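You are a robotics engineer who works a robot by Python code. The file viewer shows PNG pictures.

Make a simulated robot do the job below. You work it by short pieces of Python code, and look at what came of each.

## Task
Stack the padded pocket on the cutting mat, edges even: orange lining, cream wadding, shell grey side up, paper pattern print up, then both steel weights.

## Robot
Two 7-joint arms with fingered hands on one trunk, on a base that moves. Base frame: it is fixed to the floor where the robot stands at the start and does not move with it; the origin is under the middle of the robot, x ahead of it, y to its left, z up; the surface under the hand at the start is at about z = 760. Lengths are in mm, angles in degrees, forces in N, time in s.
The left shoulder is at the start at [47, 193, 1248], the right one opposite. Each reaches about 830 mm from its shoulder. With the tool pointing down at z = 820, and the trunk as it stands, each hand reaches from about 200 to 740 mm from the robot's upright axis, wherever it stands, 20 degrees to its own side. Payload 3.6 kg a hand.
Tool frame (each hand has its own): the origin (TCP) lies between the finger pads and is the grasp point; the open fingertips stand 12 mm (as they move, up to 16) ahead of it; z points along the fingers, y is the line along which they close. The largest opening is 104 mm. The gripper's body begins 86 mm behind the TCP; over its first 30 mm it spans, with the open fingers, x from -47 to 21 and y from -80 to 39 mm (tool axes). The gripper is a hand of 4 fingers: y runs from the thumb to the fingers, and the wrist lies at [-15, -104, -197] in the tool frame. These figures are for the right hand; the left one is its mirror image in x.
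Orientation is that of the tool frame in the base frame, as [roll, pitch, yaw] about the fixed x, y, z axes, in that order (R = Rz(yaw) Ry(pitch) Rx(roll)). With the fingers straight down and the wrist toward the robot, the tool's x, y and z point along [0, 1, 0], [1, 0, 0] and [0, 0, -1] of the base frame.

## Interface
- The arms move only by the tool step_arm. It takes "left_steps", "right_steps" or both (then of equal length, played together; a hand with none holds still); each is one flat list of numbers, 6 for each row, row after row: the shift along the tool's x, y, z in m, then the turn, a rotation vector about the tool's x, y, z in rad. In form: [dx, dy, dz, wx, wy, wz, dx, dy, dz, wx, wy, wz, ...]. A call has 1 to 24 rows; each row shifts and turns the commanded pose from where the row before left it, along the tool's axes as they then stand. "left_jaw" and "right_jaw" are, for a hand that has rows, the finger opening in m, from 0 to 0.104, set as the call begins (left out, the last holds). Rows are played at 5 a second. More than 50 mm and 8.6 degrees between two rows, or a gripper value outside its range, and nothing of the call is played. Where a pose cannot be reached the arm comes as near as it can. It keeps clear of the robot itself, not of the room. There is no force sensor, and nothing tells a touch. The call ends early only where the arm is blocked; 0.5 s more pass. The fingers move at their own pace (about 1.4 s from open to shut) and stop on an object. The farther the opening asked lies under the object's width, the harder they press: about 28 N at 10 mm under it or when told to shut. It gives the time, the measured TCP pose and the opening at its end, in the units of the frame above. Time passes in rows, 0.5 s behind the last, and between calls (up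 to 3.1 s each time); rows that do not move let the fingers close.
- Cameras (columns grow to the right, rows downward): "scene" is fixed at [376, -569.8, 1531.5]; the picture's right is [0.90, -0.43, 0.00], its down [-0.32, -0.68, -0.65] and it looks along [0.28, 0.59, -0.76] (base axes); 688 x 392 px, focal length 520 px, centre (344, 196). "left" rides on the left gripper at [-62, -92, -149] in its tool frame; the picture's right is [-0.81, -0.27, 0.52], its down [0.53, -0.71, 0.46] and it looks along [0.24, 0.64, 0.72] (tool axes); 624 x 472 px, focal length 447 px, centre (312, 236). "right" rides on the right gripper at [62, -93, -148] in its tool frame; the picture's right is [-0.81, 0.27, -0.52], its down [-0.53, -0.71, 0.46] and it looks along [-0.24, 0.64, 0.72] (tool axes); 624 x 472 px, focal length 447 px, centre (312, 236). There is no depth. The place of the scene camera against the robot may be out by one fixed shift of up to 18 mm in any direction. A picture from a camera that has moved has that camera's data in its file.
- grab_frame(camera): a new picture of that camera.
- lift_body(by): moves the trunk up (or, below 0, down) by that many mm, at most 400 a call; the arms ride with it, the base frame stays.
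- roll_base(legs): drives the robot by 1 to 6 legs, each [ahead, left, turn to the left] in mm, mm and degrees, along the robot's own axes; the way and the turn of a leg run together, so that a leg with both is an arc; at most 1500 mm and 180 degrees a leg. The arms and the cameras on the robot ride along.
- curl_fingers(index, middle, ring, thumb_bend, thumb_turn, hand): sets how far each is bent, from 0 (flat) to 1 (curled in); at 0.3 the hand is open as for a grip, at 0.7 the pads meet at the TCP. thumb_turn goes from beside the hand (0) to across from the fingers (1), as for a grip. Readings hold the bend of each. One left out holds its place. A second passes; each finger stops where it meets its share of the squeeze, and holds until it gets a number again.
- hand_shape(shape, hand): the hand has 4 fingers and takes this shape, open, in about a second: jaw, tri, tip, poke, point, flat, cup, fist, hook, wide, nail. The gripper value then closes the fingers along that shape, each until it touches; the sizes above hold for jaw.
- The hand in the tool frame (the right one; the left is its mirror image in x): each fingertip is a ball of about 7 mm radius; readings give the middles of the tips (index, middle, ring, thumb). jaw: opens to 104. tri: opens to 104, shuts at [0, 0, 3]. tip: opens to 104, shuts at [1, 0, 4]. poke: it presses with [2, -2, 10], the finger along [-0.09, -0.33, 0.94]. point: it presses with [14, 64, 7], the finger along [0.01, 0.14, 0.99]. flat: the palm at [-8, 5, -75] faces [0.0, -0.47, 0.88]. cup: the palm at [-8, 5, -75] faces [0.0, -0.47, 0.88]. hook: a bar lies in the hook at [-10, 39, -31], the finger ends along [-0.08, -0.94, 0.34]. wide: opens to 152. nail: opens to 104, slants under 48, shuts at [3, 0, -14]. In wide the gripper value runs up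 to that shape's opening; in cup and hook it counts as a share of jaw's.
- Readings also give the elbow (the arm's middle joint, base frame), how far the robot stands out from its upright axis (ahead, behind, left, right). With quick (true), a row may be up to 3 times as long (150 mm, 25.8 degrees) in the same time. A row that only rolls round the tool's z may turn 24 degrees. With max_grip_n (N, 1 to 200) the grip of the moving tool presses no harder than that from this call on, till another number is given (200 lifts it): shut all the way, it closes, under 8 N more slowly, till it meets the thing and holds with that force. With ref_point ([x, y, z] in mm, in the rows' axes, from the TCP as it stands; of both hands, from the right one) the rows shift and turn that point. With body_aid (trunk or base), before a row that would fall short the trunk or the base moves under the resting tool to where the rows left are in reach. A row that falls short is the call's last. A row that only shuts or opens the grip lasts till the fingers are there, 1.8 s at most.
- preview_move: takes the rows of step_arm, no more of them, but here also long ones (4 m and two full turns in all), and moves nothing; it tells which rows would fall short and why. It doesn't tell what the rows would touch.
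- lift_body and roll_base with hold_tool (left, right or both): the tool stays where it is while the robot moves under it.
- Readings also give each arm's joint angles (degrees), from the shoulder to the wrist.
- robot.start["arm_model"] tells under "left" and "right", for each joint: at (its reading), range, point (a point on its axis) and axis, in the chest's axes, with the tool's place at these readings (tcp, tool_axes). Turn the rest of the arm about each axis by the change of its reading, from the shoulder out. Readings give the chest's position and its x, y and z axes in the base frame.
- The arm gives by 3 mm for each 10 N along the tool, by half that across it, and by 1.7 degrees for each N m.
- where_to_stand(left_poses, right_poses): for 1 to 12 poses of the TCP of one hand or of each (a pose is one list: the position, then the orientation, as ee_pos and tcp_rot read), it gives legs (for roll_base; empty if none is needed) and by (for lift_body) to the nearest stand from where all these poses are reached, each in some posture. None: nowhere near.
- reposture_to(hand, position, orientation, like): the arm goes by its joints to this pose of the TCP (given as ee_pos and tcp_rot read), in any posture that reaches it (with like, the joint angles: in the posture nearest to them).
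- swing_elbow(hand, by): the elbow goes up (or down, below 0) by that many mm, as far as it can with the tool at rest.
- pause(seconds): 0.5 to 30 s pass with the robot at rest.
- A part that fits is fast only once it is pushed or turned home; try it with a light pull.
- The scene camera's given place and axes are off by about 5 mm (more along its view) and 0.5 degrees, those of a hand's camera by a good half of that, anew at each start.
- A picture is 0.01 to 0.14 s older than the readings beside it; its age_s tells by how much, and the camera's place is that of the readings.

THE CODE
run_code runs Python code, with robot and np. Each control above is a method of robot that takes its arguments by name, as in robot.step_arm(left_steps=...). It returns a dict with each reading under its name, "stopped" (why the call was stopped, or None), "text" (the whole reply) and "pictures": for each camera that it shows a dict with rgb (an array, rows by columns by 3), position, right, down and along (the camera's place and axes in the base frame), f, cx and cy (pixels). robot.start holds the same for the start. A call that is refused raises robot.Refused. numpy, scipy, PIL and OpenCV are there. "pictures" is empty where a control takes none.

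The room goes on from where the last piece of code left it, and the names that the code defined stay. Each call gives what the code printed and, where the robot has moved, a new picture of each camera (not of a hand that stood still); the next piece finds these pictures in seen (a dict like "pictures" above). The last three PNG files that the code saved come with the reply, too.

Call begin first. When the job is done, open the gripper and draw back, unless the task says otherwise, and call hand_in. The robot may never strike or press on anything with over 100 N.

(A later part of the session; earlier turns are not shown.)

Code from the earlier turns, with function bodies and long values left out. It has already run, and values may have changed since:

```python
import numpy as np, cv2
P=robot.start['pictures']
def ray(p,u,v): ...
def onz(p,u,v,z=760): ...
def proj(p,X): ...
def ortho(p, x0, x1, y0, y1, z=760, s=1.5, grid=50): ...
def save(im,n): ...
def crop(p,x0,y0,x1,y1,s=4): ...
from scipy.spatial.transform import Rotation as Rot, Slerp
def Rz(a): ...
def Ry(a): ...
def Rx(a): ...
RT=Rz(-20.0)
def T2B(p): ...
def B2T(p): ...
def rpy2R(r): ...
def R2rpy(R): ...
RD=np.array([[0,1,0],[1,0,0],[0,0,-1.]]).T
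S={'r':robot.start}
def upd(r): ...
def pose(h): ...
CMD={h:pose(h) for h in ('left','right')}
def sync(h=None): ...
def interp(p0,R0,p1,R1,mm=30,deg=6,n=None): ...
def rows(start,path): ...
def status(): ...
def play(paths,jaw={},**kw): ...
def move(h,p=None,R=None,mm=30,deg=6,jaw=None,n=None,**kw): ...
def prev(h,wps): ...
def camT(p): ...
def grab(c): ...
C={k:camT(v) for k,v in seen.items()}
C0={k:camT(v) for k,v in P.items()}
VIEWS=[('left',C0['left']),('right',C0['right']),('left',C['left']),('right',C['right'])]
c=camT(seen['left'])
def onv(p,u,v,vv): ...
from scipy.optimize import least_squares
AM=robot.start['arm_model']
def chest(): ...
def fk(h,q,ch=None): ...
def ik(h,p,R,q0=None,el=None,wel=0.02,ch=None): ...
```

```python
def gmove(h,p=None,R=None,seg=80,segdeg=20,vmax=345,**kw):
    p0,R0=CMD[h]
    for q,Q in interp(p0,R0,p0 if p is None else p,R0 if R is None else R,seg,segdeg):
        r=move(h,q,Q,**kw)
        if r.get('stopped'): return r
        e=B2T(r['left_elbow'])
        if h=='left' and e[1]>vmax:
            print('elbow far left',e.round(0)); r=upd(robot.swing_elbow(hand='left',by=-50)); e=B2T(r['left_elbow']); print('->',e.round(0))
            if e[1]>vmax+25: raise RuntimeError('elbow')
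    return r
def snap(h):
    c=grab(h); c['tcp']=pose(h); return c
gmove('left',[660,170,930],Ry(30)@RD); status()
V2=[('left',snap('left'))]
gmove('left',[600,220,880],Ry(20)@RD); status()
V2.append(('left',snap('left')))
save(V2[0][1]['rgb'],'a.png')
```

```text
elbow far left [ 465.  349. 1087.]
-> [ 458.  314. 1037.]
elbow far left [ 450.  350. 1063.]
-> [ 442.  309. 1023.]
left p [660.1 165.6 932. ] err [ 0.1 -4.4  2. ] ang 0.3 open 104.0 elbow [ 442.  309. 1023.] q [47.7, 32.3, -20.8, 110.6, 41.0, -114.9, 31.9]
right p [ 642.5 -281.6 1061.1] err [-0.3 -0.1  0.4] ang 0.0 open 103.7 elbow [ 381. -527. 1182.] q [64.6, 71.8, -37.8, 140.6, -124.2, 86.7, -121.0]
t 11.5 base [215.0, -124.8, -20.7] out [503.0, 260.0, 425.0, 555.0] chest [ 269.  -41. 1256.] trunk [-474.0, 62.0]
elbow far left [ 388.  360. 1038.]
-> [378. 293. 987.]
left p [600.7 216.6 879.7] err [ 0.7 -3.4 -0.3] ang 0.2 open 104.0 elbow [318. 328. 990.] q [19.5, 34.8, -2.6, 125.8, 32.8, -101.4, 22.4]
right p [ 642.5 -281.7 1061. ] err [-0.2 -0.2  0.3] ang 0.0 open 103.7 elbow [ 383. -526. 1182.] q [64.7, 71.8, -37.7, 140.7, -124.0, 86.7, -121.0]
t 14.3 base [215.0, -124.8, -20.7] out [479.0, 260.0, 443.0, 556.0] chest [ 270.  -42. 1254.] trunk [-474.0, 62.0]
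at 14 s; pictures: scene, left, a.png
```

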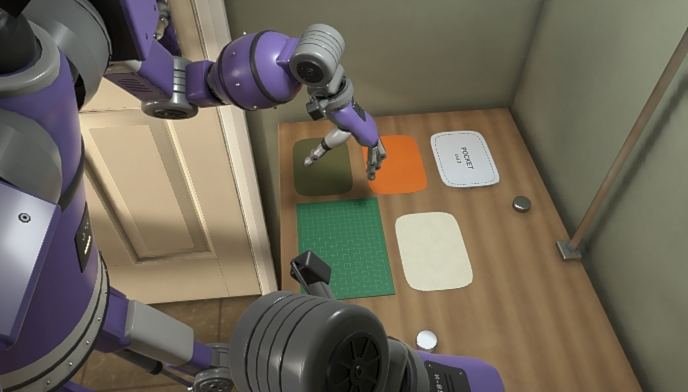

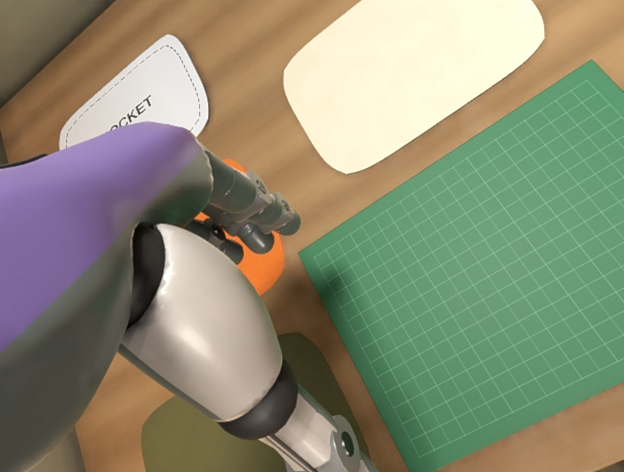

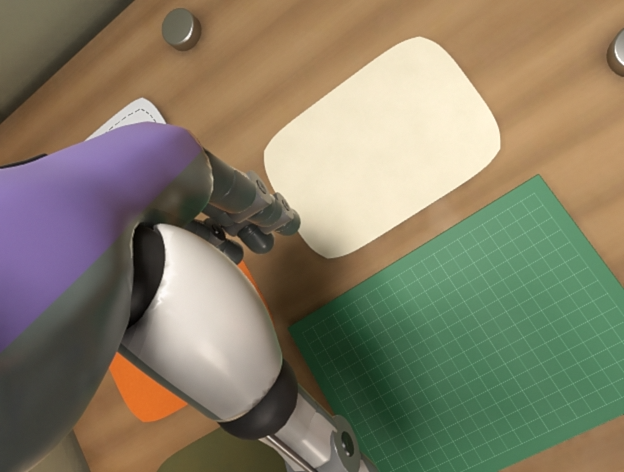

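```python
sync()
print('cabinet foot',onz(C['right'],487,438,0),'top?',onz(C['right'],487,438,700))
print('bin',onz(C['right'],322,330,300),onz(C['right'],270,372,300))
for p,R in (([560,-60,960],Rz(45)@RD),([560,-60,900],Rz(60)@RD),([520,-100,980],Rz(45)@RD)):
    print(ik('right',p,R))
    prev('right',[(p,R)])
```

```text
cabinet foot [ 1012.12214896 -1506.95868323     0.        ] top? [ 604.93195118 -735.40748345  700.        ]
bin [ 866.66464181 -597.0915988   300.        ] [ 705.42762727 -505.06927417  300.        ]
(array([  71.9,   42.3,  -74.7,  142. , -142.7,   78.2, -133.5]), 5.5, array([ 487., -426., 1100.]), array([ 503., -142., 1156.]))
right hand would fall short: row 1 (row 1: joint 4 at its end (1 is at the shoulder); short by 211.0 mm and 37.0 degrees; another posture of the arm reaches the last pose; with body_aid the robot looks for a place from which the rows are in reach)
right fingertips at the last pose, as now bent (base frame): [[556.0, -216.0, 956.0], [564.0, -231.0, 955.0], [571.0, -247.0, 959.0], [452.0, -271.0, 957.0]]
(array([  56.6,   44. ,  -67.8,  134.2, -140.7,   66.1, -160.4]), 0.0, array([ 440., -433., 1059.]), array([ 521., -158., 1097.]))
right hand would fall short: row 1 (row 1: joint 4 at its end (1 is at the shoulder); short by 203.0 mm and 43.0 degrees; another posture of the arm reaches the last pose; with body_aid the robot looks for a place from which the rows are in reach)
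right fingertips at the last pose, as now bent (base frame): [[546.0, -205.0, 896.0], [558.0, -217.0, 895.0], [569.0, -230.0, 899.0], [461.0, -284.0, 897.0]]
(array([ 141.6,   29.5, -145. ,  142. , -152. ,   34.2,  -83.1]), 52.8, array([ 537., -376., 1374.]), array([ 518., -173., 1169.]))
right hand would fall short: row 1 (row 1: joint 4 at its end (1 is at the shoulder); short by 204.0 mm and 40.0 degrees; the last pose is in reach with the trunk moved by 50.0 mm; with body_aid the robot looks for a place from which the rows are in reach)
right fingertips at the last pose, as now bent (base frame): [[504.0, -240.0, 976.0], [513.0, -255.0, 975.0], [520.0, -271.0, 979.0], [401.0, -295.0, 977.0]]
at 14 s; pictures: scene
```

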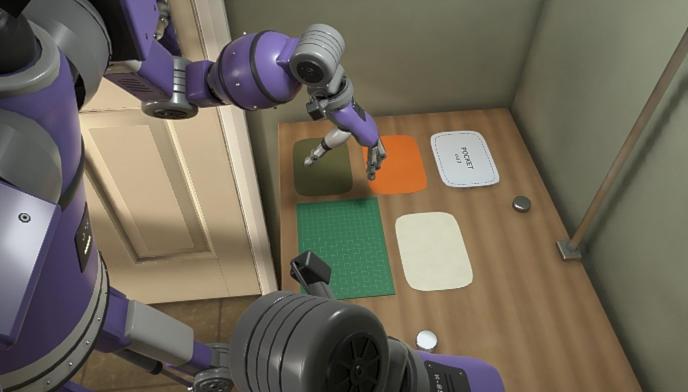

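```python
r=upd(robot.roll_base(legs=[[-10,-70,0.7]])); sync(); status()
p,R=CMD['right']
prev('right',[([690,-280,1040],RD),([690,-120,1020],Rz(20)@RD),([650,-60,930],Rz(40)@RD),([620,-40,870],Rz(45)@RD)])
for p,R in (([690,-280,1040],RD),([690,-120,1020],Rz(20)@RD),([650,-60,930],Rz(40)@RD),([620,-40,870],Rz(45)@RD),([600,80,775],Rz(60)@RD),([600,80,775],Rz(90)@RD)):
    print(ik('right',p,R), ik('right',p,R,q0=[50,40,-40,110,40,-80,40]))
```

```text
left p [586.7 151.1 879.7] err [0. 0. 0.] ang 0.0 open 104.0 elbow [303. 256. 990.] q [19.6, 34.7, -2.7, 125.6, 32.7, -101.4, 22.4]
right p [ 635.3 -347.9 1059.7] err [0. 0. 0.] ang 0.0 open 103.7 elbow [ 379. -593. 1183.] q [64.7, 71.8, -37.7, 140.7, -124.1, 86.7, -121.0]
t 15.9 base [178.7, -187.2, -20.0] out [479.0, 260.0, 442.0, 556.0] chest [ 260. -114. 1254.] trunk [-474.0, 63.0]
every row is in reach
right fingertips at the last pose, as now bent (base frame): [[619.0, -218.0, 868.0], [627.0, -233.0, 867.0], [634.0, -249.0, 871.0], [515.0, -273.0, 869.0]]
(array([  72.5,   51.1,  -48.4,  130.2, -135.5,   95.8, -120. ]), 0.0, array([ 461., -535., 1133.]), array([ 585., -295., 1237.])) (array([  62.2,   43.1,  -34.9,  130.1,   38.8, -103.3,   51.4]), 0.0, array([ 459., -507., 1086.]), array([ 586., -295., 1237.]))
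(array([  78.4,   28.2,  -61.1,  121. , -140.9,   93.7, -126.1]), 0.0, array([ 532., -430., 1109.]), array([ 597., -170., 1217.])) (array([  68.5,   22. ,  -49.8,  120.9,   32.2, -100.5,   44.4]), 0.0, array([ 515., -402., 1064.]), array([ 597., -170., 1217.]))
(array([  68.5,   24.7,  -68.7,  116.9, -146.9,   77.8, -140.7]), 0.0, array([ 508., -411., 1060.]), array([ 580., -139., 1127.])) (array([ 59. ,  20.3, -58.2, 116.9,  28.9, -83.2,  30.2]), 0.0, array([ 482., -390., 1023.]), array([ 580., -139., 1127.]))
(array([  61.8,   23.2,  -73.5,  113.7, -153.9,   70.7, -143.6]), 0.0, array([ 485., -403., 1031.]), array([ 557., -125., 1067.])) (array([ 52.4,  19.7, -63.1, 113.7,  23.1, -74.9,  26.8]), 0.0, array([ 453., -386.,  999.]), array([ 557., -124., 1067.]))
(array([  59.2,    3.2,  -81.8,   83.1, -153.9,   52.5, -157.7]), 0.0, array([ 481., -294., 1008.]), array([561., -18., 972.])) (array([ 51.9,   1.5, -72.4,  83.1,  22.8, -55.9,  13.2]), 0.0, array([ 452., -286.,  987.]), array([561., -18., 972.]))
(array([ 104.6,  -15.6, -145. ,   73.9, -162. ,   -2.3,  -98.3]), 4.0, array([ 572., -205., 1196.]), array([613., -28., 972.])) (array([ 55.6,  -1. , -67.5,  72.9,  51.4, -56.9, -33. ]), 0.0, array([ 470., -273., 1001.]), array([615., -24., 972.]))
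at 16 s; pictures: scene, right, left
```

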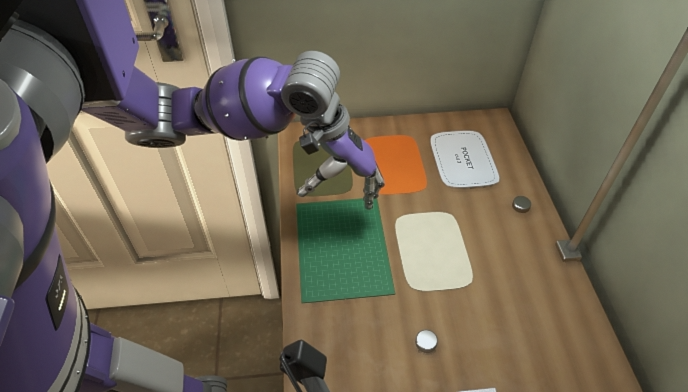

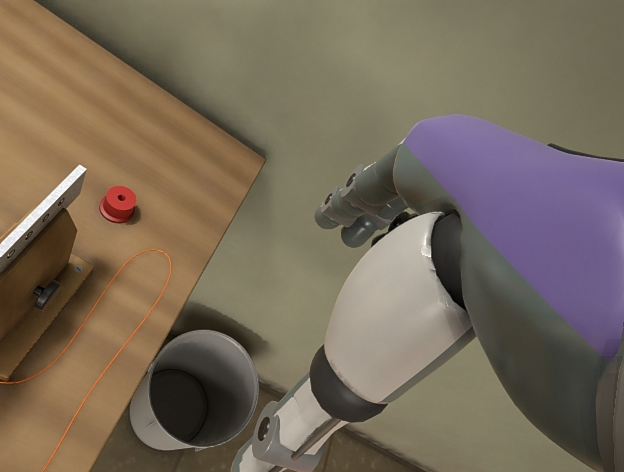

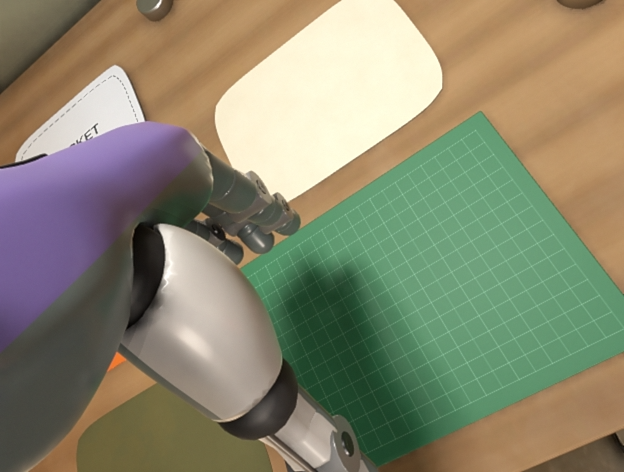

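```python
V2.append(('left',snap('left')))
gmove('left',[560,200,840],Rz(-35)@Ry(0)@RD); V2.append(('left',snap('left'))); status()
gmove('left',[600,150,850],Rz(35)@Ry(20)@RD); V2.append(('left',snap('left'))); status()
gmove('left',[570,170,830],Ry(5)@RD); V2.append(('left',snap('left'))); status()
ims=[ortho(c,495,695,7,267,z=762,s=2,grid=0) for h,c in V2]
save(np.vstack([np.hstack(ims[:3]),np.hstack(ims[3:6])]),'a.png')
```

```text
left p [559.6 200.4 840.9] err [-0.4  0.4  0.9] ang 0.3 open 104.0 elbow [ 195.  299. 1035.] q [-8.6, 42.7, 16.6, 119.9, 62.9, -61.4, -29.9]
right p [ 635.3 -347.5 1059.9] err [-0.   0.4  0.2] ang 0.0 open 103.7 elbow [ 379. -593. 1183.] q [64.7, 71.8, -37.7, 140.7, -124.0, 86.7, -121.0]
t 19.0 base [178.6, -187.4, -20.0] out [479.0, 260.0, 488.0, 555.0] chest [ 260. -113. 1255.] trunk [-474.0, 63.0]
left p [599.5 148.7 848.9] err [-0.5 -1.3 -1.1] ang 0.2 open 104.0 elbow [305. 187. 956.] q [19.6, 20.2, -0.4, 121.5, 10.2, -106.8, 42.0]
right p [ 635.5 -347.5 1059.8] err [0.2 0.4 0.1] ang 0.0 open 103.7 elbow [ 379. -593. 1183.] q [64.7, 71.8, -37.8, 140.7, -124.1, 86.7, -121.0]
t 23.9 base [178.6, -187.5, -20.0] out [479.0, 260.0, 363.0, 555.0] chest [ 260. -113. 1255.] trunk [-474.0, 63.0]
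left p [571.7 168.2 830.6] err [ 1.7 -1.8  0.6] ang 0.1 open 104.0 elbow [204. 247. 994.] q [-2.2, 32.1, 5.1, 128.8, 23.5, -72.8, 16.5]
right p [ 635.4 -347.6 1059.8] err [0.1 0.3 0.1] ang 0.0 open 103.7 elbow [ 379. -593. 1183.] q [64.7, 71.8, -37.8, 140.7, -124.1, 86.7, -121.0]
t 26.7 base [178.6, -187.5, -20.0] out [479.0, 260.0, 432.0, 555.0] chest [ 260. -113. 1255.] trunk [-474.0, 63.0]
at 27 s; pictures: scene, left, a.png
```

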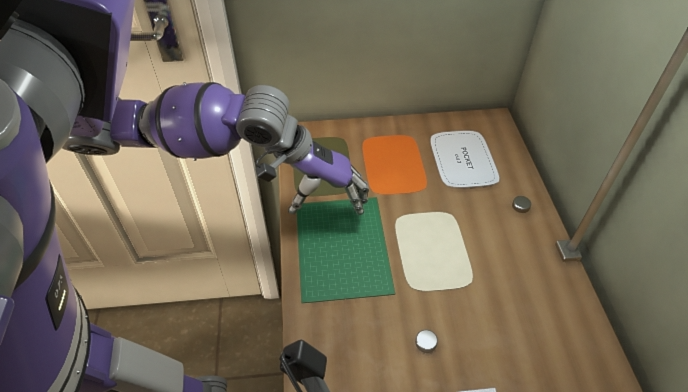

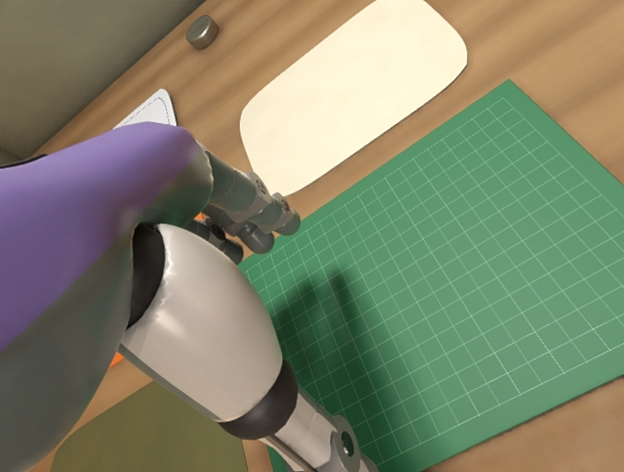

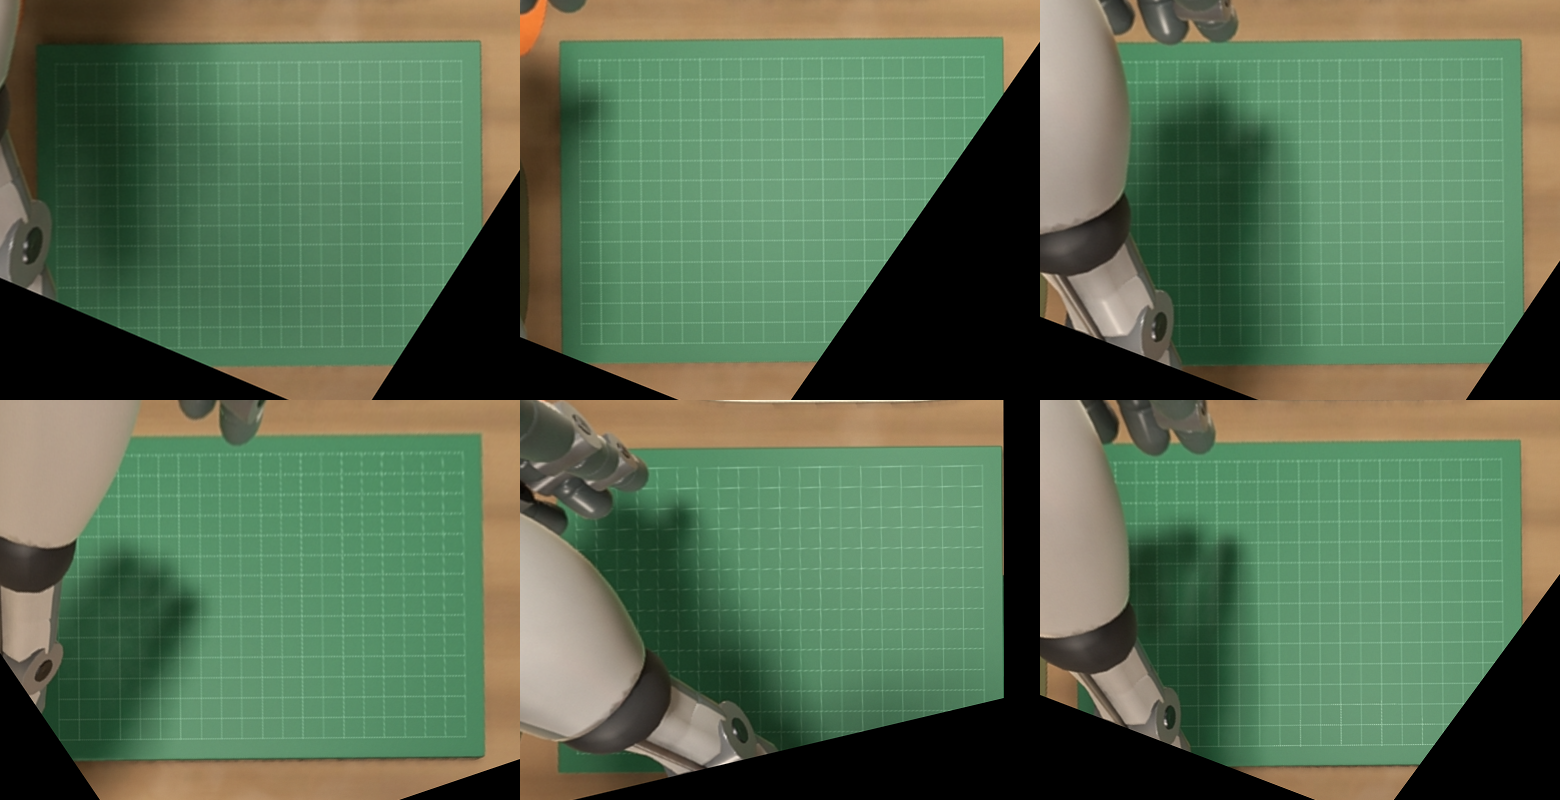

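```python
from scipy.optimize import minimize
from scipy.ndimage import map_coordinates, gaussian_filter
def gridpts(c,z=762,cu=595,cv_=137):
    s=4;u0,u1,v0,v1=495,695,7,267
    im=ortho(c,u0,u1,v0,v1,z=z,s=s,grid=0).astype(float)
    g=im.sum(2)+10
    green=(im[...,1]>im[...,0]*1.2)&(im[...,1]>im[...,2]*1.1)&(im[...,1]>60)
    green=cv2.erode(green.astype(np.uint8),np.ones((33,33),np.uint8))>0
    hp=gaussian_filter(g,1.5)/gaussian_filter(g,8)-1
    hp[~green]=0
    rh=cv2.blur(hp,(33,1)); rv=cv2.blur(hp,(1,33))
    G=np.array([(a,b) for a in range(-70,71,10) for b in range(-100,101,10)],float)
    def px(U): return (u1-U[...,0])*s,(v1-U[...,1])*s
    best=max(((map_coordinates(rh,px(G+[cu+d,cv_]),order=1).sum(),d) for d in np.arange(-4.5,4.6,.25)))[1]
    bestv=max(((map_coordinates(rv,px(G+[cu,cv_+d]),order=1).sum(),d) for d in np.arange(-4.5,4.6,.25)))[1]
    out=[]
    ds=np.arange(-2.5,2.51,.1)
    for gp in G:
        U=gp+[cu+best,cv_+bestv]; r_,c_=px(U)
        if not green[int(r_)-12:int(r_)+12,int(c_)-12:int(c_)+12].all(): continue
        a=map_coordinates(rh,[r_-ds*s,np.full_like(ds,c_)],order=3,prefilter=False); b=map_coordinates(rv,[np.full_like(ds,r_),c_-ds*s],order=3,prefilter=False)
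        if a.max()<0.01 or b.max()<0.01: continue
        out.append(list(gp)+list(proj(c,[U[0]+ds[a.argmax()],U[1]+ds[b.argmax()],z])))
    out=np.array(out)
    H,m=cv2.findHomography(out[:,:2],out[:,2:],cv2.RANSAC,1.0)
    return out[m.ravel()>0]
allv=[c for h,c in V2]+[VIEWS[2][1],VIEWS[4][1]]
GP=[gridpts(c) for c in allv]; print([len(g) for g in GP])
def corr(c,x):
    Rc=np.array([c['right'],c['down'],c['along']]).T
    U,_,Vt=np.linalg.svd(Rc); Rc=U@Vt
    q=dict(c); q['position']=np.array(c['position'])+Rc@x[:3]
    Rn=Rc@Rot.from_rotvec(np.radians(x[3:6])).as_matrix()
    q['right'],q['down'],q['along']=Rn.T
    if len(x)>6: q['f']=c['f']*(1+x[6]/100)
    return q
def matpts(g,m): return (Rz(m[3])@np.c_[g[:,:2],np.zeros(len(g))].T).T+m[:3]
def res(x):
    e=[]
    for i,(c,g) in enumerate(zip(allv,GP)):
        d=x[11+6*i:17+6*i]
        e.append(((proj(corr(corr(c,x[4:11]),d),matpts(g,x[:4]))-g[:,2:])/0.5).ravel()); e.append(d/np.array([.3,.3,.3,.08,.08,.08]))
    e.append(x[4:11]/np.array([3,3,3,.3,.3,.3,.5]))
    return np.concatenate(e)
x0=np.zeros(11+6*len(allv)); x0[:3]=[595,137,762]
s_=least_squares(res,x0); x=s_.x
print('mat',x[:4].round(2),'cam',x[4:11].round(2),'rms',np.sqrt((s_.fun**2).mean())); print(x[11:].reshape(-1,6).round(2))
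print('sd',np.sqrt(np.diag(np.linalg.inv(s_.jac.T@s_.jac)))[:11].round(2))
MAT=x[:4].copy(); XC={'left':x[4:11].copy()}
```

```text
[235, 249, 228, 282, 181, 224, 260, 276]
mat [5.9439e+02 1.3297e+02 7.6211e+02 7.0000e-02] cam [ 4.45 -0.96  3.62  0.32  0.02  0.3  -0.24] rms 0.36821927249965875
[[ 0.27  0.06  0.69  0.05 -0.   -0.  ]
 [-0.22  0.48 -0.63 -0.1  -0.04  0.05]
 [-0.14  0.13  0.35 -0.03 -0.05  0.05]
 [-0.12 -0.19  0.04 -0.03  0.01  0.01]
 [ 0.16 -0.29 -0.03  0.06  0.12 -0.09]
 [-0.03 -0.34  0.08  0.05 -0.02 -0.02]
 [ 0.28  0.11 -0.22 -0.05  0.07 -0.06]
 [-0.15  0.03 -0.24  0.09 -0.09  0.09]]
sd [0.39 0.52 0.86 0.12 0.71 0.47 0.72 0.07 0.05 0.11 0.1 ]
at 27 s; pictures: none, as the robot has not moved
```

```python
from scipy.spatial import cKDTree
def seg(im,kind):
    hsv=cv2.cvtColor(im,cv2.COLOR_RGB2HSV).astype(int); H,Sx,V=hsv[...,0],hsv[...,1],hsv[...,2]
    if kind=='orange': m=(H>=5)&(H<=18)&(Sx>175)&(V>60)
    if kind=='cream': m=(H>=12)&(H<=45)&(Sx<85)&(Sx>10)&(V>140)
    if kind=='olive': m=(H>=21)&(H<=40)&(Sx>70)&(V<150)
    if kind=='paper': m=(Sx<45)&(V>150)
    if kind=='mat': m=(H>=50)&(H<=90)&(Sx>60)
    return m.astype(np.uint8)
def outline(c,kind,ctr,z,s=3,half=(90,120)):
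    u0,u1,v0,v1=ctr[0]-half[0],ctr[0]+half[0],ctr[1]-half[1],ctr[1]+half[1]
    im=ortho(c,u0,u1,v0,v1,z=z,s=s,grid=0)
    m=seg(im,kind); m=cv2.morphologyEx(m,cv2.MORPH_OPEN,np.ones((5,5),np.uint8)); m=cv2.morphologyEx(m,cv2.MORPH_CLOSE,np.ones((7,7),np.uint8))
    cs,_=cv2.findContours(m,cv2.RETR_EXTERNAL,cv2.CHAIN_APPROX_NONE)
    k=max(cs,key=cv2.contourArea)[:,0,:]
    return np.c_[u1-k[:,1]/s,v1-k[:,0]/s]
def rect(pts):
    (a,b),(w,h),ang=cv2.minAreaRect(pts.astype(np.float32))
    if w>h: w,h,ang=h,w,ang-90
    ang=(ang+90)%180-90
    return np.round([a,b,w,h,ang],1)
L0=corr(C0['left'],XC['left']); L1=corr(V2[0][1],XC['left'])
O={'orange':outline(L0,'orange',(721,337),761),'olive':outline(L0,'olive',(571,346),761,half=(75,95)),'paper':outline(L0,'paper',(870,337),761),'cream':outline(L1,'cream',(757,113),762)}
for k,v in O.items(): print(k,rect(v))
SC0=C['scene']
OS={k:outline(SC0,k,rect(v)[:2],761,half=(75,100)) for k,v in O.items()}
OS['mat']=outline(SC0,'mat',(595,137),762,half=(90,125))
for k,v in OS.items(): print('scene',k,rect(v))
import matplotlib; matplotlib.use('Agg'); import matplotlib.pyplot as plt
plt.figure(figsize=(12,9))
for k,v in O.items():
    rr=rect(v); w=(Rz(-rr[4])[:2,:2]@(v-rr[:2]).T).T; plt.plot(-w[:,1],w[:,0],lw=.8,label=k)
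plt.axis('equal'); plt.legend(); plt.grid(); plt.savefig('a.png',dpi=90); plt.close()
```

```text
orange [722.5 334.  120.3 169.3   0. ]
olive [572.5 343.8 118.3 168.3   0. ]
paper [873.  333.  121.3 170.    0. ]
cream [756.8 109.  121.  170.7   0. ]
scene orange [719.8 338.2 118.  166.3   0. ]
scene olive [5.719e+02 3.464e+02 1.177e+02 1.666e+02 4.000e-01]
scene paper [8.685e+02 3.414e+02 1.204e+02 1.639e+02 6.000e-01]
scene cream [7.568e+02 1.179e+02 1.224e+02 1.722e+02 4.000e-01]
scene mat [595.2 138.8 156.6 216.    0.6]
Traceback (most recent call last):
  File "code16", line 30, in <module>
    import matplotlib; matplotlib.use('Agg'); import matplotlib.pyplot as plt
    ^^^^^^^^^^^^^^^^^
ModuleNotFoundError: No module named 'matplotlib'
at 27 s; pictures: none, as the robot has not moved
```

```python
w=O['cream']-rect(O['cream'])[:2]
ang=np.degrees(np.arctan2(abs(w[:,0]),abs(w[:,1]))); rad=np.hypot(*w.T)
A=np.arange(0,90.1,2.5); RR=np.array([np.median(rad[abs(ang-a)<0.7]) for a in A])
print(np.c_[RR*np.sin(np.radians(A)),RR*np.cos(np.radians(A))].round(1).tolist())
qd=np.c_[RR*np.sin(np.radians(A))*60/RR[-1],RR*np.cos(np.radians(A))*85/RR[0]]
full=np.vstack([qd[:-1],(qd*[1,-1])[::-1][:-1],(qd*[-1,-1])[:-1],(qd*[-1,1])[::-1]])
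def resample(poly,n):
    d=np.r_[0,np.cumsum(np.linalg.norm(np.diff(poly,axis=0),axis=1))]; t=np.linspace(0,d[-1],n,endpoint=False)
    p=np.c_[np.interp(t,d,poly[:,0]),np.interp(t,d,poly[:,1])]
    tg=np.roll(p,-1,0)-np.roll(p,1,0); nn=np.c_[tg[:,1],-tg[:,0]]; nn/=np.linalg.norm(nn,axis=1)[:,None]
    nn*=np.sign((nn*p).sum(1))[:,None]
    return p,nn
TP,TN=resample(full,160)
MP,MN=resample(np.array([[80,110],[80,-110],[-80,-110],[-80,110],[80,110.]]),152)
def place(pts,ps): return (Rz(ps[2])[:2,:2]@pts.T).T+np.array(ps[:2])
def edges(c,pts,nn,z,rng=6):
    ds=np.arange(-rng,rng+.01,.2)
    Q=pts[:,None,:]+nn[:,None,:]*ds[None,:,None]
    uv=proj(c,np.concatenate([Q,np.full(Q.shape[:2]+(1,),z)],-1)).astype(np.float32)
    im=cv2.remap(np.ascontiguousarray(c['rgb']).astype(np.float32),uv[...,0],uv[...,1],cv2.INTER_CUBIC)
    g=np.linalg.norm(gaussian_filter(im,(0,3,0),order=(0,1,0),mode='nearest'),axis=2)
    i=g.argmax(1); ok=(i>2)&(i<len(ds)-3)
    H_,W_=c['rgb'].shape[:2]; ok&=((uv[...,0]>1)&(uv[...,0]<W_-2)&(uv[...,1]>1)&(uv[...,1]<H_-2)).all(1)
    return pts+nn*ds[i][:,None],ok,ds[i]
def fit(c,ps,z,rng=6,P_=None,N_=None,mask=None,verbose=False):
    P_=TP if P_ is None else P_; N_=TN if N_ is None else N_
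    ps=np.array(ps,float)
    for it in range(3):
        e,ok,d=edges(c,place(P_,ps),place(N_,[0,0,ps[2]]),z,rng if it==0 else max(3,rng/2))
        if mask is not None: ok&=mask
        f=lambda x:((e-place(P_,x))*place(N_,[0,0,x[2]])).sum(1)[ok]-x[3]
        s=least_squares(lambda x:np.r_[f(x),x[3]*2],np.r_[ps[:3],0],loss='cauchy',f_scale=0.6); ps=s.x[:3]
    if verbose: print('grow %.1f'%s.x[3],'inl',(abs(f(s.x))<1).sum(),'of',len(P_))
    return ps
PS={}
for k,cc in (('orange',L0),('olive',L0),('paper',L0),('cream',L1)):
    PS[k]=fit(cc,list(rect(O[k])[:2])+[0],761 if k!='cream' else 762,verbose=True); print(k,PS[k].round(1))
# scene calibration
XS=np.zeros(6)
items=[(place(TP,PS[k]),place(TN,[0,0,PS[k][2]]),761.) for k in ('orange','olive','cream')]+[(place(MP,[MAT[0],MAT[1],MAT[3]]),MN,762.)]
pp=place(TP,PS['paper']); items.append((pp[TP[:,1]>0],TN[TP[:,1]>0],761.))
XS[:3]=np.array([SC0['right'],SC0['down'],SC0['along']])@np.array([0,-6,0])
for it in range(4):
    cc=corr(SC0,XS); obs=[]
    for pts,nn,z in items:
        e,ok,d=edges(cc,pts,nn,z,7 if it==0 else 4); obs.append((proj(cc,np.c_[e,np.full(len(e),z)])[ok],pts[ok],nn[ok],z))
    def f(x):
        c2=corr(SC0,x); o=[]
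        for uv,pts,nn,z in obs:
            d=c2['along']+np.outer((uv[:,0]-c2['cx'])/c2['f'],c2['right'])+np.outer((uv[:,1]-c2['cy'])/c2['f'],c2['down'])
            X=c2['position']+d*((z-c2['position'][2])/d[:,2])[:,None]
            o.append(((X[:,:2]-pts)*nn).sum(1))
        return np.r_[np.concatenate(o),x[:3]/10,x[3:]/0.5]
    s_=least_squares(f,XS,loss='soft_l1'); XS=s_.x
print(XS.round(2),np.sqrt(np.mean(s_.fun**2)))
XC['scene']=XS
for k in PS: print(k,fit(corr(SC0,XS),PS[k],761,verbose=True).round(1))
print(fit(corr(SC0,XS),[594,133,0],762,P_=MP,N_=MN,verbose=True))
def cam(n,src=None):
    c=grab(n) if src is None else camT(src[n])
    return corr(c,XC[n]) if n in XC else c
```

```text
[[0.0, 83.3], [3.7, 85.3], [7.3, 83.2], [11.2, 85.2], [15.0, 85.0], [18.9, 85.1], [22.8, 85.0], [26.7, 84.6], [30.6, 84.2], [34.6, 83.6], [38.6, 82.7], [42.4, 81.4], [46.0, 79.7], [49.5, 77.7], [52.8, 75.4], [54.9, 71.5], [56.6, 67.5], [58.0, 63.2], [58.9, 58.9], [59.4, 54.4], [59.8, 50.1], [60.1, 46.1], [60.2, 42.2], [60.3, 38.4], [60.4, 34.9], [60.4, 31.5], [60.4, 28.2], [60.4, 25.0], [60.4, 22.0], [60.4, 19.0], [60.5, 16.2], [60.5, 13.4], [60.5, 10.7], [60.5, 8.0], [60.5, 5.3], [60.5, 2.6], [60.5, 0.0]]
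grow 0.1 inl 125 of 160
orange [ 7.233e+02  3.348e+02 -1.000e-01]
grow -0.0 inl 124 of 160
olive [ 5.726e+02  3.425e+02 -2.000e-01]
grow 0.6 inl 117 of 160
paper [8.731e+02 3.313e+02 1.000e-01]
grow 0.2 inl 126 of 160
cream [ 7.569e+02  1.106e+02 -1.000e-01]
[ -4.3    8.22 -13.87   0.27   0.29   0.48] 1.0106547026963497
grow 0.0 inl 111 of 160
orange [ 7.228e+02  3.340e+02 -3.000e-01]
grow -0.4 inl 134 of 160
olive [ 5.729e+02  3.438e+02 -2.000e-01]
grow 0.2 inl 121 of 160
paper [ 8.727e+02  3.324e+02 -3.000e-01]
grow 0.1 inl 122 of 160
cream [ 7.571e+02  1.104e+02 -3.000e-01]
grow 0.1 inl 143 of 152
[ 5.94445404e+02  1.32585872e+02 -1.00357046e-01]
at 27 s; pictures: none, as the robot has not moved
```

```python
np.set_printoptions(suppress=True,linewidth=160)
RR[0]=85.3; RR[2]=85.3/np.cos(np.radians(5))
qd=np.c_[RR*np.sin(np.radians(A))*60/60.5,RR*np.cos(np.radians(A))*85/85.3]
full=np.vstack([qd[:-1],(qd*[1,-1])[::-1][:-1],(qd*[-1,-1])[:-1],(qd*[-1,1])[::-1]])
TP,TN=resample(full,160)
for k,cc in (('orange',L0),('olive',L0),('paper',L0),('cream',L1)):
    PS[k]=fit(cc,PS[k],761 if k!='cream' else 762,verbose=True); print(k,PS[k].round(1))
items=[(place(TP,PS[k]),place(TN,[0,0,PS[k][2]]),761.) for k in ('orange','olive','cream')]+[(place(MP,[MAT[0],MAT[1],MAT[3]]),MN,762.)]
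pp=place(TP,PS['paper']); items.append((pp[TP[:,1]>0],TN[TP[:,1]>0],761.))
for it in range(3):
    cc=corr(SC0,XS); obs=[]
    for pts,nn,z in items:
        e,ok,d=edges(cc,pts,nn,z,4); obs.append((proj(cc,np.c_[e,np.full(len(e),z)])[ok],pts[ok],nn[ok],z))
    s_=least_squares(f,XS,loss='soft_l1'); XS=s_.x
print(XS.round(2),np.sqrt(np.mean(s_.fun**2)))
XC['scene']=XS
for k in PS: print(k,fit(corr(SC0,XS),PS[k],761,verbose=True).round(1))
print(fit(corr(SC0,XS),[594,133,0],762,P_=MP,N_=MN,verbose=True))
def show(c,box,z=762,s=3,outl=(),name='a.png',grid=20):
    im=ortho(c,*box,z=z,s=s,grid=grid)
    for ps in outl:
        q=place(TP,ps)
        for a in q[::2]: cv2.circle(im,(int(round((box[3]-a[1])*s)),int(round((box[1]-a[0])*s))),1,(255,0,255),-1)
    if name: save(im,name)
    return im
show(corr(SC0,XS),(480,1000,-100,490),z=761,s=2,outl=PS.values(),grid=50)
```

```text
grow 0.4 inl 160 of 160
orange [723.3 333.7  -0. ]
grow 0.1 inl 160 of 160
olive [572.6 344.1  -0.2]
grow 0.6 inl 140 of 160
paper [873.1 333.2  -0. ]
grow 0.3 inl 153 of 160
cream [756.9 109.1  -0.1]
[ -3.42   5.97 -14.33   0.15   0.24   0.6 ] 0.577856032917742
grow 0.2 inl 153 of 160
orange [722.9 334.   -0.2]
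grow 0.1 inl 160 of 160
olive [573.  343.9  -0.3]
grow 0.3 inl 124 of 160
paper [872.6 332.4  -0.3]
grow 0.5 inl 160 of 160
cream [757.  109.5  -0.3]
grow 0.2 inl 144 of 152
[594.34294543 132.84809473  -0.17066881]
at 27 s; pictures: a.png
```

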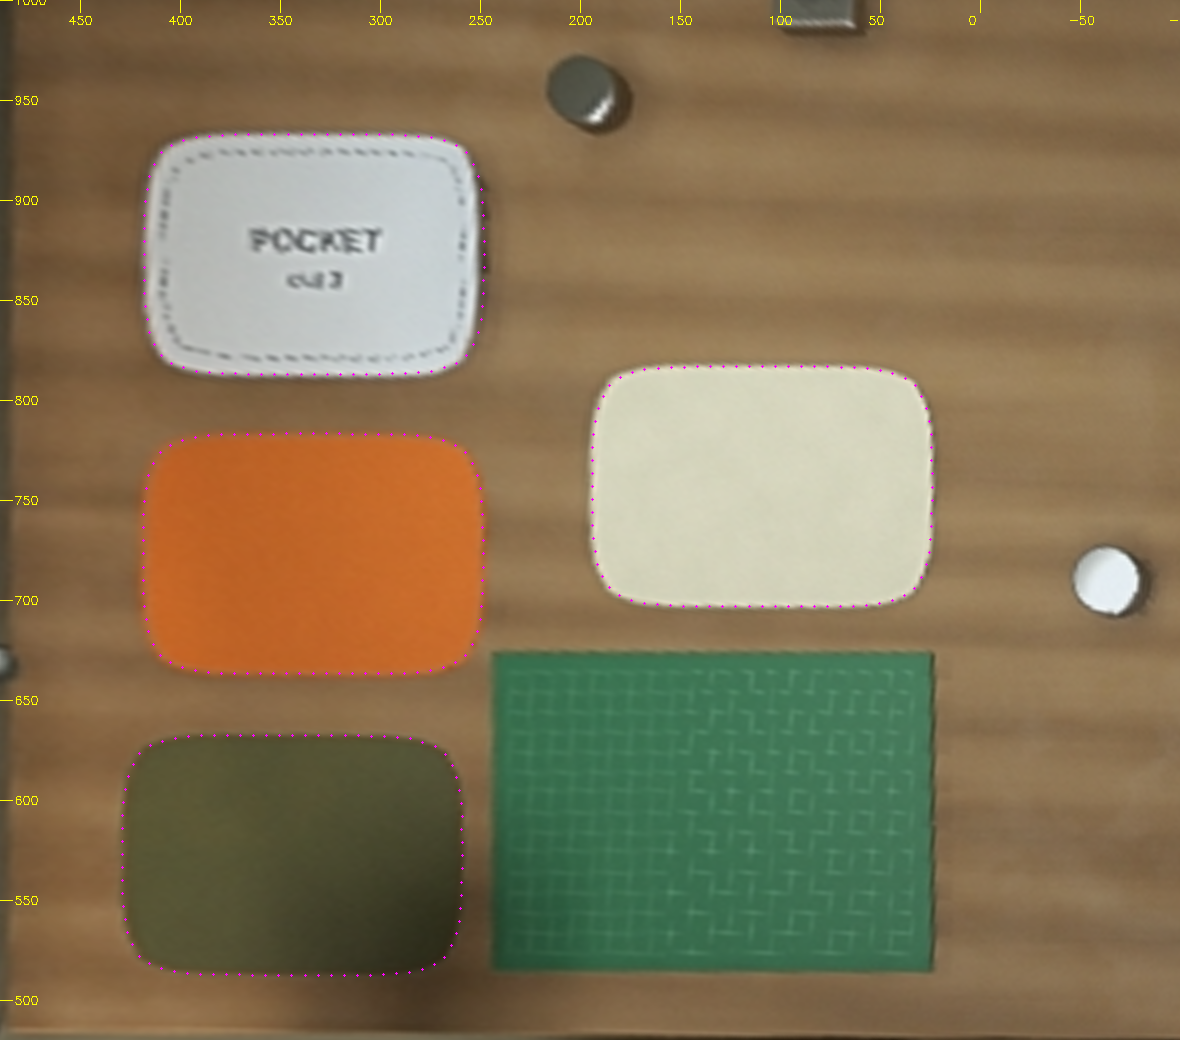

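```python
gmove('left',[680,300,850],RD); 
def tips(h):
    p,R=pose(h); return p+np.array(S['r'][h+'_fingertips'])@R.T
def jaw(h,w,n=1,**kw): return play({h:[CMD[h]]*n},{h:w},**kw)
TT={}
for shp in ('jaw','tri','tip'):
    r=upd(robot.hand_shape(shape=shp,hand='left')); print(shp)
    for w in (70,50,35,20,10,0):
        r=jaw('left',w); TT[shp,w]=np.array(r['left_fingertips']); print(w,r['left_opening'],r['left_fingertips'],r['left_bend'])
status()
```

```text
jaw
70 71.0 [[-6.5, 42.0, 4.4], [10.9, 42.3, 4.0], [26.9, 43.2, -0.2], [0.1, -42.3, 3.1]] [0.43, 0.43, 0.43, 0.42, 0.99]
50 48.3 [[-5.9, 30.7, 3.9], [10.4, 31.1, 3.8], [27.1, 33.0, -0.1], [0.4, -31.6, 2.3]] [0.51, 0.51, 0.51, 0.52, 1.0]
35 32.4 [[-6.0, 23.4, 3.7], [11.2, 25.4, 3.7], [27.2, 24.9, -0.3], [-0.3, -23.2, 3.1]] [0.57, 0.56, 0.56, 0.58, 1.0]
20 19.6 [[-6.0, 16.9, 4.2], [11.5, 17.2, 3.8], [26.3, 18.5, -0.2], [-0.4, -17.3, 3.5]] [0.62, 0.62, 0.62, 0.63, 1.0]
10 9.8 [[-5.8, 12.1, 3.9], [11.5, 13.2, 3.5], [27.1, 12.3, 0.0], [-0.3, -13.7, 3.2]] [0.66, 0.66, 0.66, 0.66, 1.0]
0 0.1 [[-8.4, 4.0, 4.3], [11.2, 4.3, 1.4], [27.0, 4.0, -0.3], [-0.4, -2.4, 1.2]] [0.7, 0.71, 0.71, 0.72, 1.0]
tri
70 69.4 [[-9.0, 41.3, 3.8], [9.1, 41.6, 3.8], [23.6, -7.2, -55.0], [0.0, -41.9, 2.7]] [0.43, 0.43, 0.95, 0.44, 0.99]
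50 49.3 [[-8.4, 32.0, 4.8], [7.5, 32.1, 3.9], [25.1, -7.3, -55.1], [0.1, -31.7, 3.0]] [0.51, 0.51, 0.95, 0.51, 1.0]
35 34.2 [[-9.1, 22.7, 2.7], [9.4, 24.0, 4.2], [25.0, -6.8, -55.6], [0.3, -24.0, 3.6]] [0.58, 0.57, 0.95, 0.57, 1.0]
20 19.0 [[-9.1, 16.8, 4.0], [9.1, 16.4, 3.6], [25.0, -6.8, -55.6], [0.1, -17.5, 3.5]] [0.61, 0.63, 0.95, 0.63, 1.0]
10 10.4 [[-8.8, 12.4, 3.6], [8.4, 12.6, 4.0], [24.8, -7.0, -55.0], [-0.2, -12.7, 2.8]] [0.66, 0.66, 0.95, 0.66, 1.0]
0 0.0 [[-9.6, 4.4, 3.4], [8.5, 3.1, 3.2], [25.2, -6.4, -56.2], [-0.4, -2.5, 2.0]] [0.71, 0.71, 0.96, 0.7, 1.0]
tip
70 70.9 [[0.2, 43.3, 4.8], [8.0, -4.2, -47.3], [25.0, -7.9, -55.3], [-0.2, -43.5, 3.2]] [0.42, 0.93, 0.95, 0.43, 0.99]
50 50.1 [[-0.5, 31.5, 3.4], [9.0, -3.9, -47.4], [25.0, -7.9, -55.3], [0.4, -32.4, 3.7]] [0.51, 0.93, 0.95, 0.5, 1.0]
35 33.3 [[0.7, 23.9, 3.5], [8.5, -4.2, -47.8], [25.0, -7.9, -55.3], [0.0, -24.8, 3.3]] [0.57, 0.93, 0.95, 0.57, 1.0]
20 21.1 [[-1.0, 14.5, 3.1], [8.0, -2.9, -49.1], [24.7, -6.1, -55.9], [-0.5, -15.7, 2.9]] [0.65, 0.93, 0.95, 0.62, 1.0]
10 10.8 [[-1.2, 9.9, 2.6], [7.7, -3.6, -48.6], [24.7, -6.1, -55.9], [0.2, -11.0, 1.0]] [0.68, 0.93, 0.96, 0.67, 1.0]
0 0.0 [[-2.6, 4.8, 3.5], [8.8, -4.2, -48.5], [25.0, -7.5, -57.1], [-0.5, -3.9, 2.8]] [0.7, 0.94, 0.96, 0.7, 1.0]
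left p [680.6 298.7 848.5] err [ 0.6 -1.3 -1.5] ang 0.2 open 0.0 elbow [ 292.  298. 1020.] q [15.8, 42.9, 8.8, 100.2, 43.7, -62.4, 0.4]
right p [ 635.4 -347.5 1059.8] err [0.1 0.4 0.1] ang 0.0 open 103.7 elbow [ 379. -593. 1183.] q [64.7, 71.8, -37.8, 140.7, -124.1, 86.7, -121.0]
t 51.8 base [178.6, -187.4, -20.0] out [494.0, 260.0, 489.0, 555.0] chest [ 260. -113. 1255.] trunk [-474.0, 63.0]
at 52 s; pictures: scene, left
```

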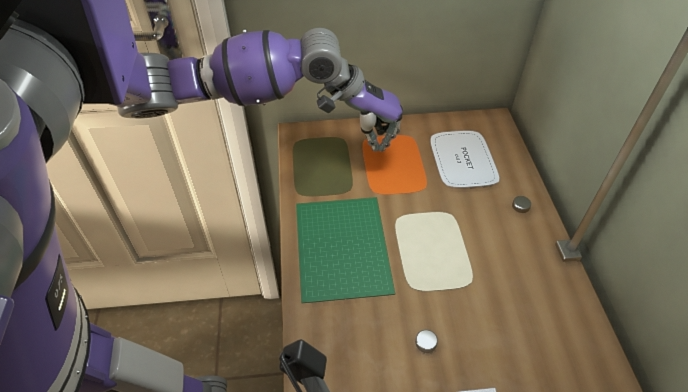

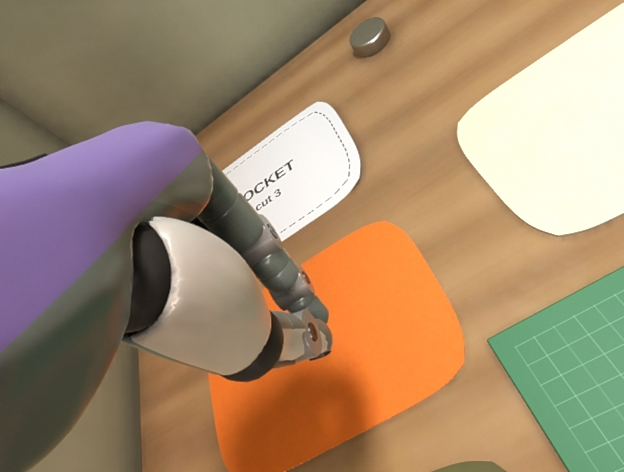

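```python
sync('left')
gmove('left',[723,334,800],RD,jaw=40)
def rep(h):
    p,R=pose(h); print('cmd',CMD[h][0].round(1),'meas',p.round(1),'open',S['r'][h+'_opening'],'tips',tips(h)[[0,3]].round(1).tolist(),'bend',S['r'][h+'_bend'])
rep('left')
for z in (780,775,773,771,769,768):
    move('left',[723,334,z]); rep('left')
```

```text
cmd [723. 334. 800.] meas [722.6 335.6 802.2] open 37.7 tips [[749.9, 335.9, 798.6], [694.9, 335.9, 799.4]] bend [0.54, 0.93, 0.95, 0.56, 1.0]
cmd [723. 334. 780.] meas [722.6 333.9 778.9] open 37.8 tips [[749.9, 334.2, 775.3], [694.9, 334.2, 776.1]] bend [0.54, 0.93, 0.95, 0.56, 1.0]
cmd [723. 334. 775.] meas [721.6 334.2 775.7] open 37.8 tips [[748.9, 334.5, 772.1], [693.9, 334.5, 772.9]] bend [0.54, 0.93, 0.95, 0.56, 1.0]
cmd [723. 334. 773.] meas [722.8 335.2 774.1] open 37.8 tips [[750.2, 335.6, 770.5], [695.1, 335.5, 771.3]] bend [0.54, 0.93, 0.95, 0.56, 1.0]
cmd [723. 334. 771.] meas [722.  335.1 772.6] open 37.9 tips [[749.4, 335.4, 769.1], [694.4, 335.3, 769.7]] bend [0.54, 0.93, 0.95, 0.56, 1.0]
cmd [723. 334. 769.] meas [722.1 335.1 772.2] open 40.5 tips [[749.5, 335.5, 768.6], [694.5, 335.4, 769.4]] bend [0.54, 0.93, 0.95, 0.55, 1.0]
cmd [723. 334. 768.] meas [722.9 335.1 771.9] open 41.2 tips [[748.2, 334.8, 768.5], [695.2, 335.4, 769.0]] bend [0.55, 0.93, 0.95, 0.54, 1.0]
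at 56 s; pictures: scene, left
```

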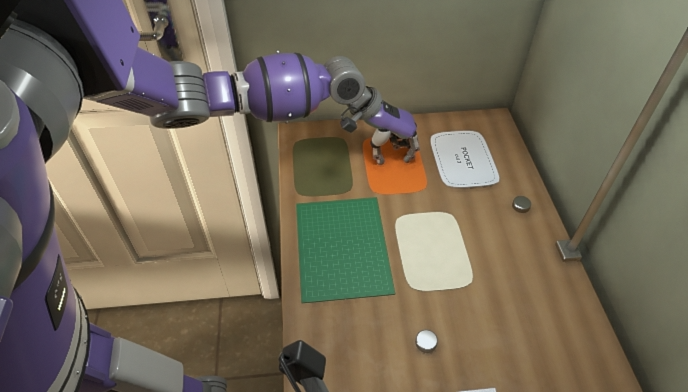

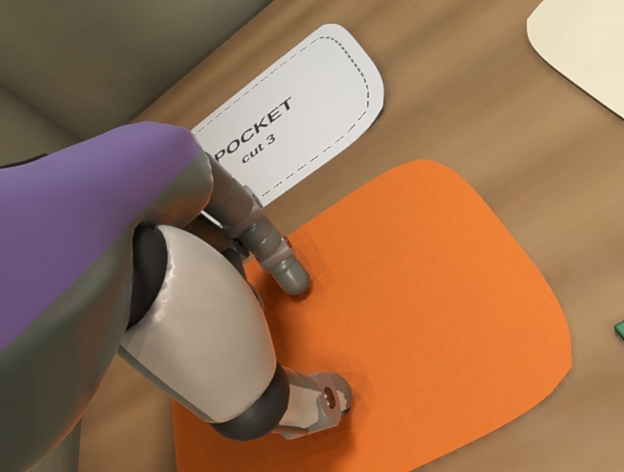

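```python
move('left',[723,334,770]); rep('left')
jaw('left',20,max_grip_n=10); rep('left'); a=grab('left')
jaw('left',0,max_grip_n=10); rep('left')
save(np.hstack([a['rgb'],grab('left')['rgb']]),'a.png')
```

```text
cmd [723. 334. 770.] meas [723.1 335.  772.4] open 38.4 tips [[750.4, 334.8, 768.5], [695.4, 335.3, 769.6]] bend [0.54, 0.93, 0.95, 0.55, 1.0]
cmd [723. 334. 770.] meas [723.7 335.2 772.4] open 22.3 tips [[743.9, 335.6, 767.7], [703.6, 335.6, 769.4]] bend [0.59, 0.93, 0.95, 0.6, 1.0]
cmd [723. 334. 770.] meas [722.2 334.8 771.4] open 14.5 tips [[726.1, 331.9, 770.9], [715.4, 333.7, 771.3]] bend [0.72, 0.98, 1.0, 0.66, 1.0]
at 58 s; pictures: scene, left, a.png
```

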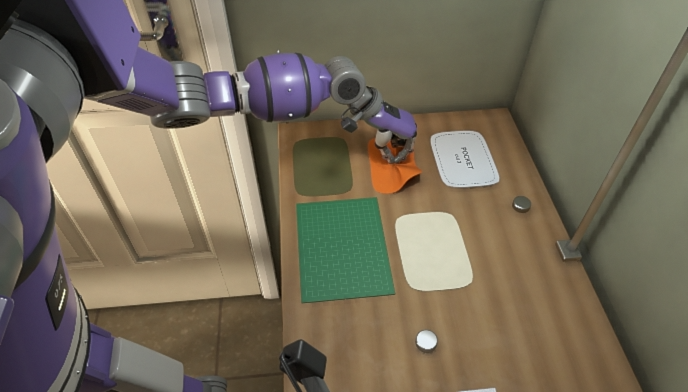

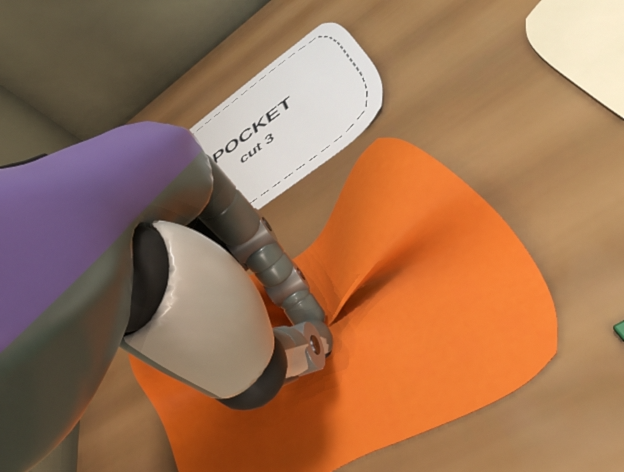

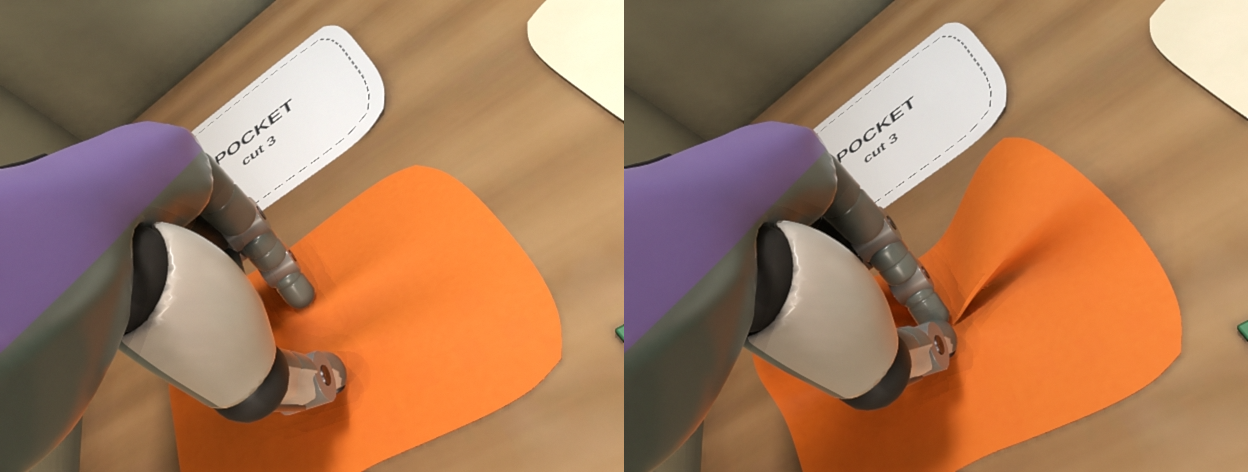

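```python
move('left',[723,334,790],mm=5); rep('left'); a=grab('left')
move('left',[723,334,830],mm=8); rep('left')
save(np.hstack([a['rgb'],grab('left')['rgb']]),'a.png')
save(crop(grab('scene'),280,80,520,240,5),'b.png')
```

```text
cmd [723. 334. 790.] meas [722.6 335.2 792.1] open 0.0 tips [[725.6, 332.7, 787.8], [715.2, 335.5, 788.5]] bend [0.7, 0.93, 0.95, 0.7, 1.0]
cmd [723. 334. 830.] meas [722.1 335.5 833.1] open 0.0 tips [[726.2, 333.5, 828.7], [718.2, 336.8, 830.0]] bend [0.7, 0.99, 1.0, 0.7, 1.0]
at 62 s; pictures: scene, left, a.png, b.png
```

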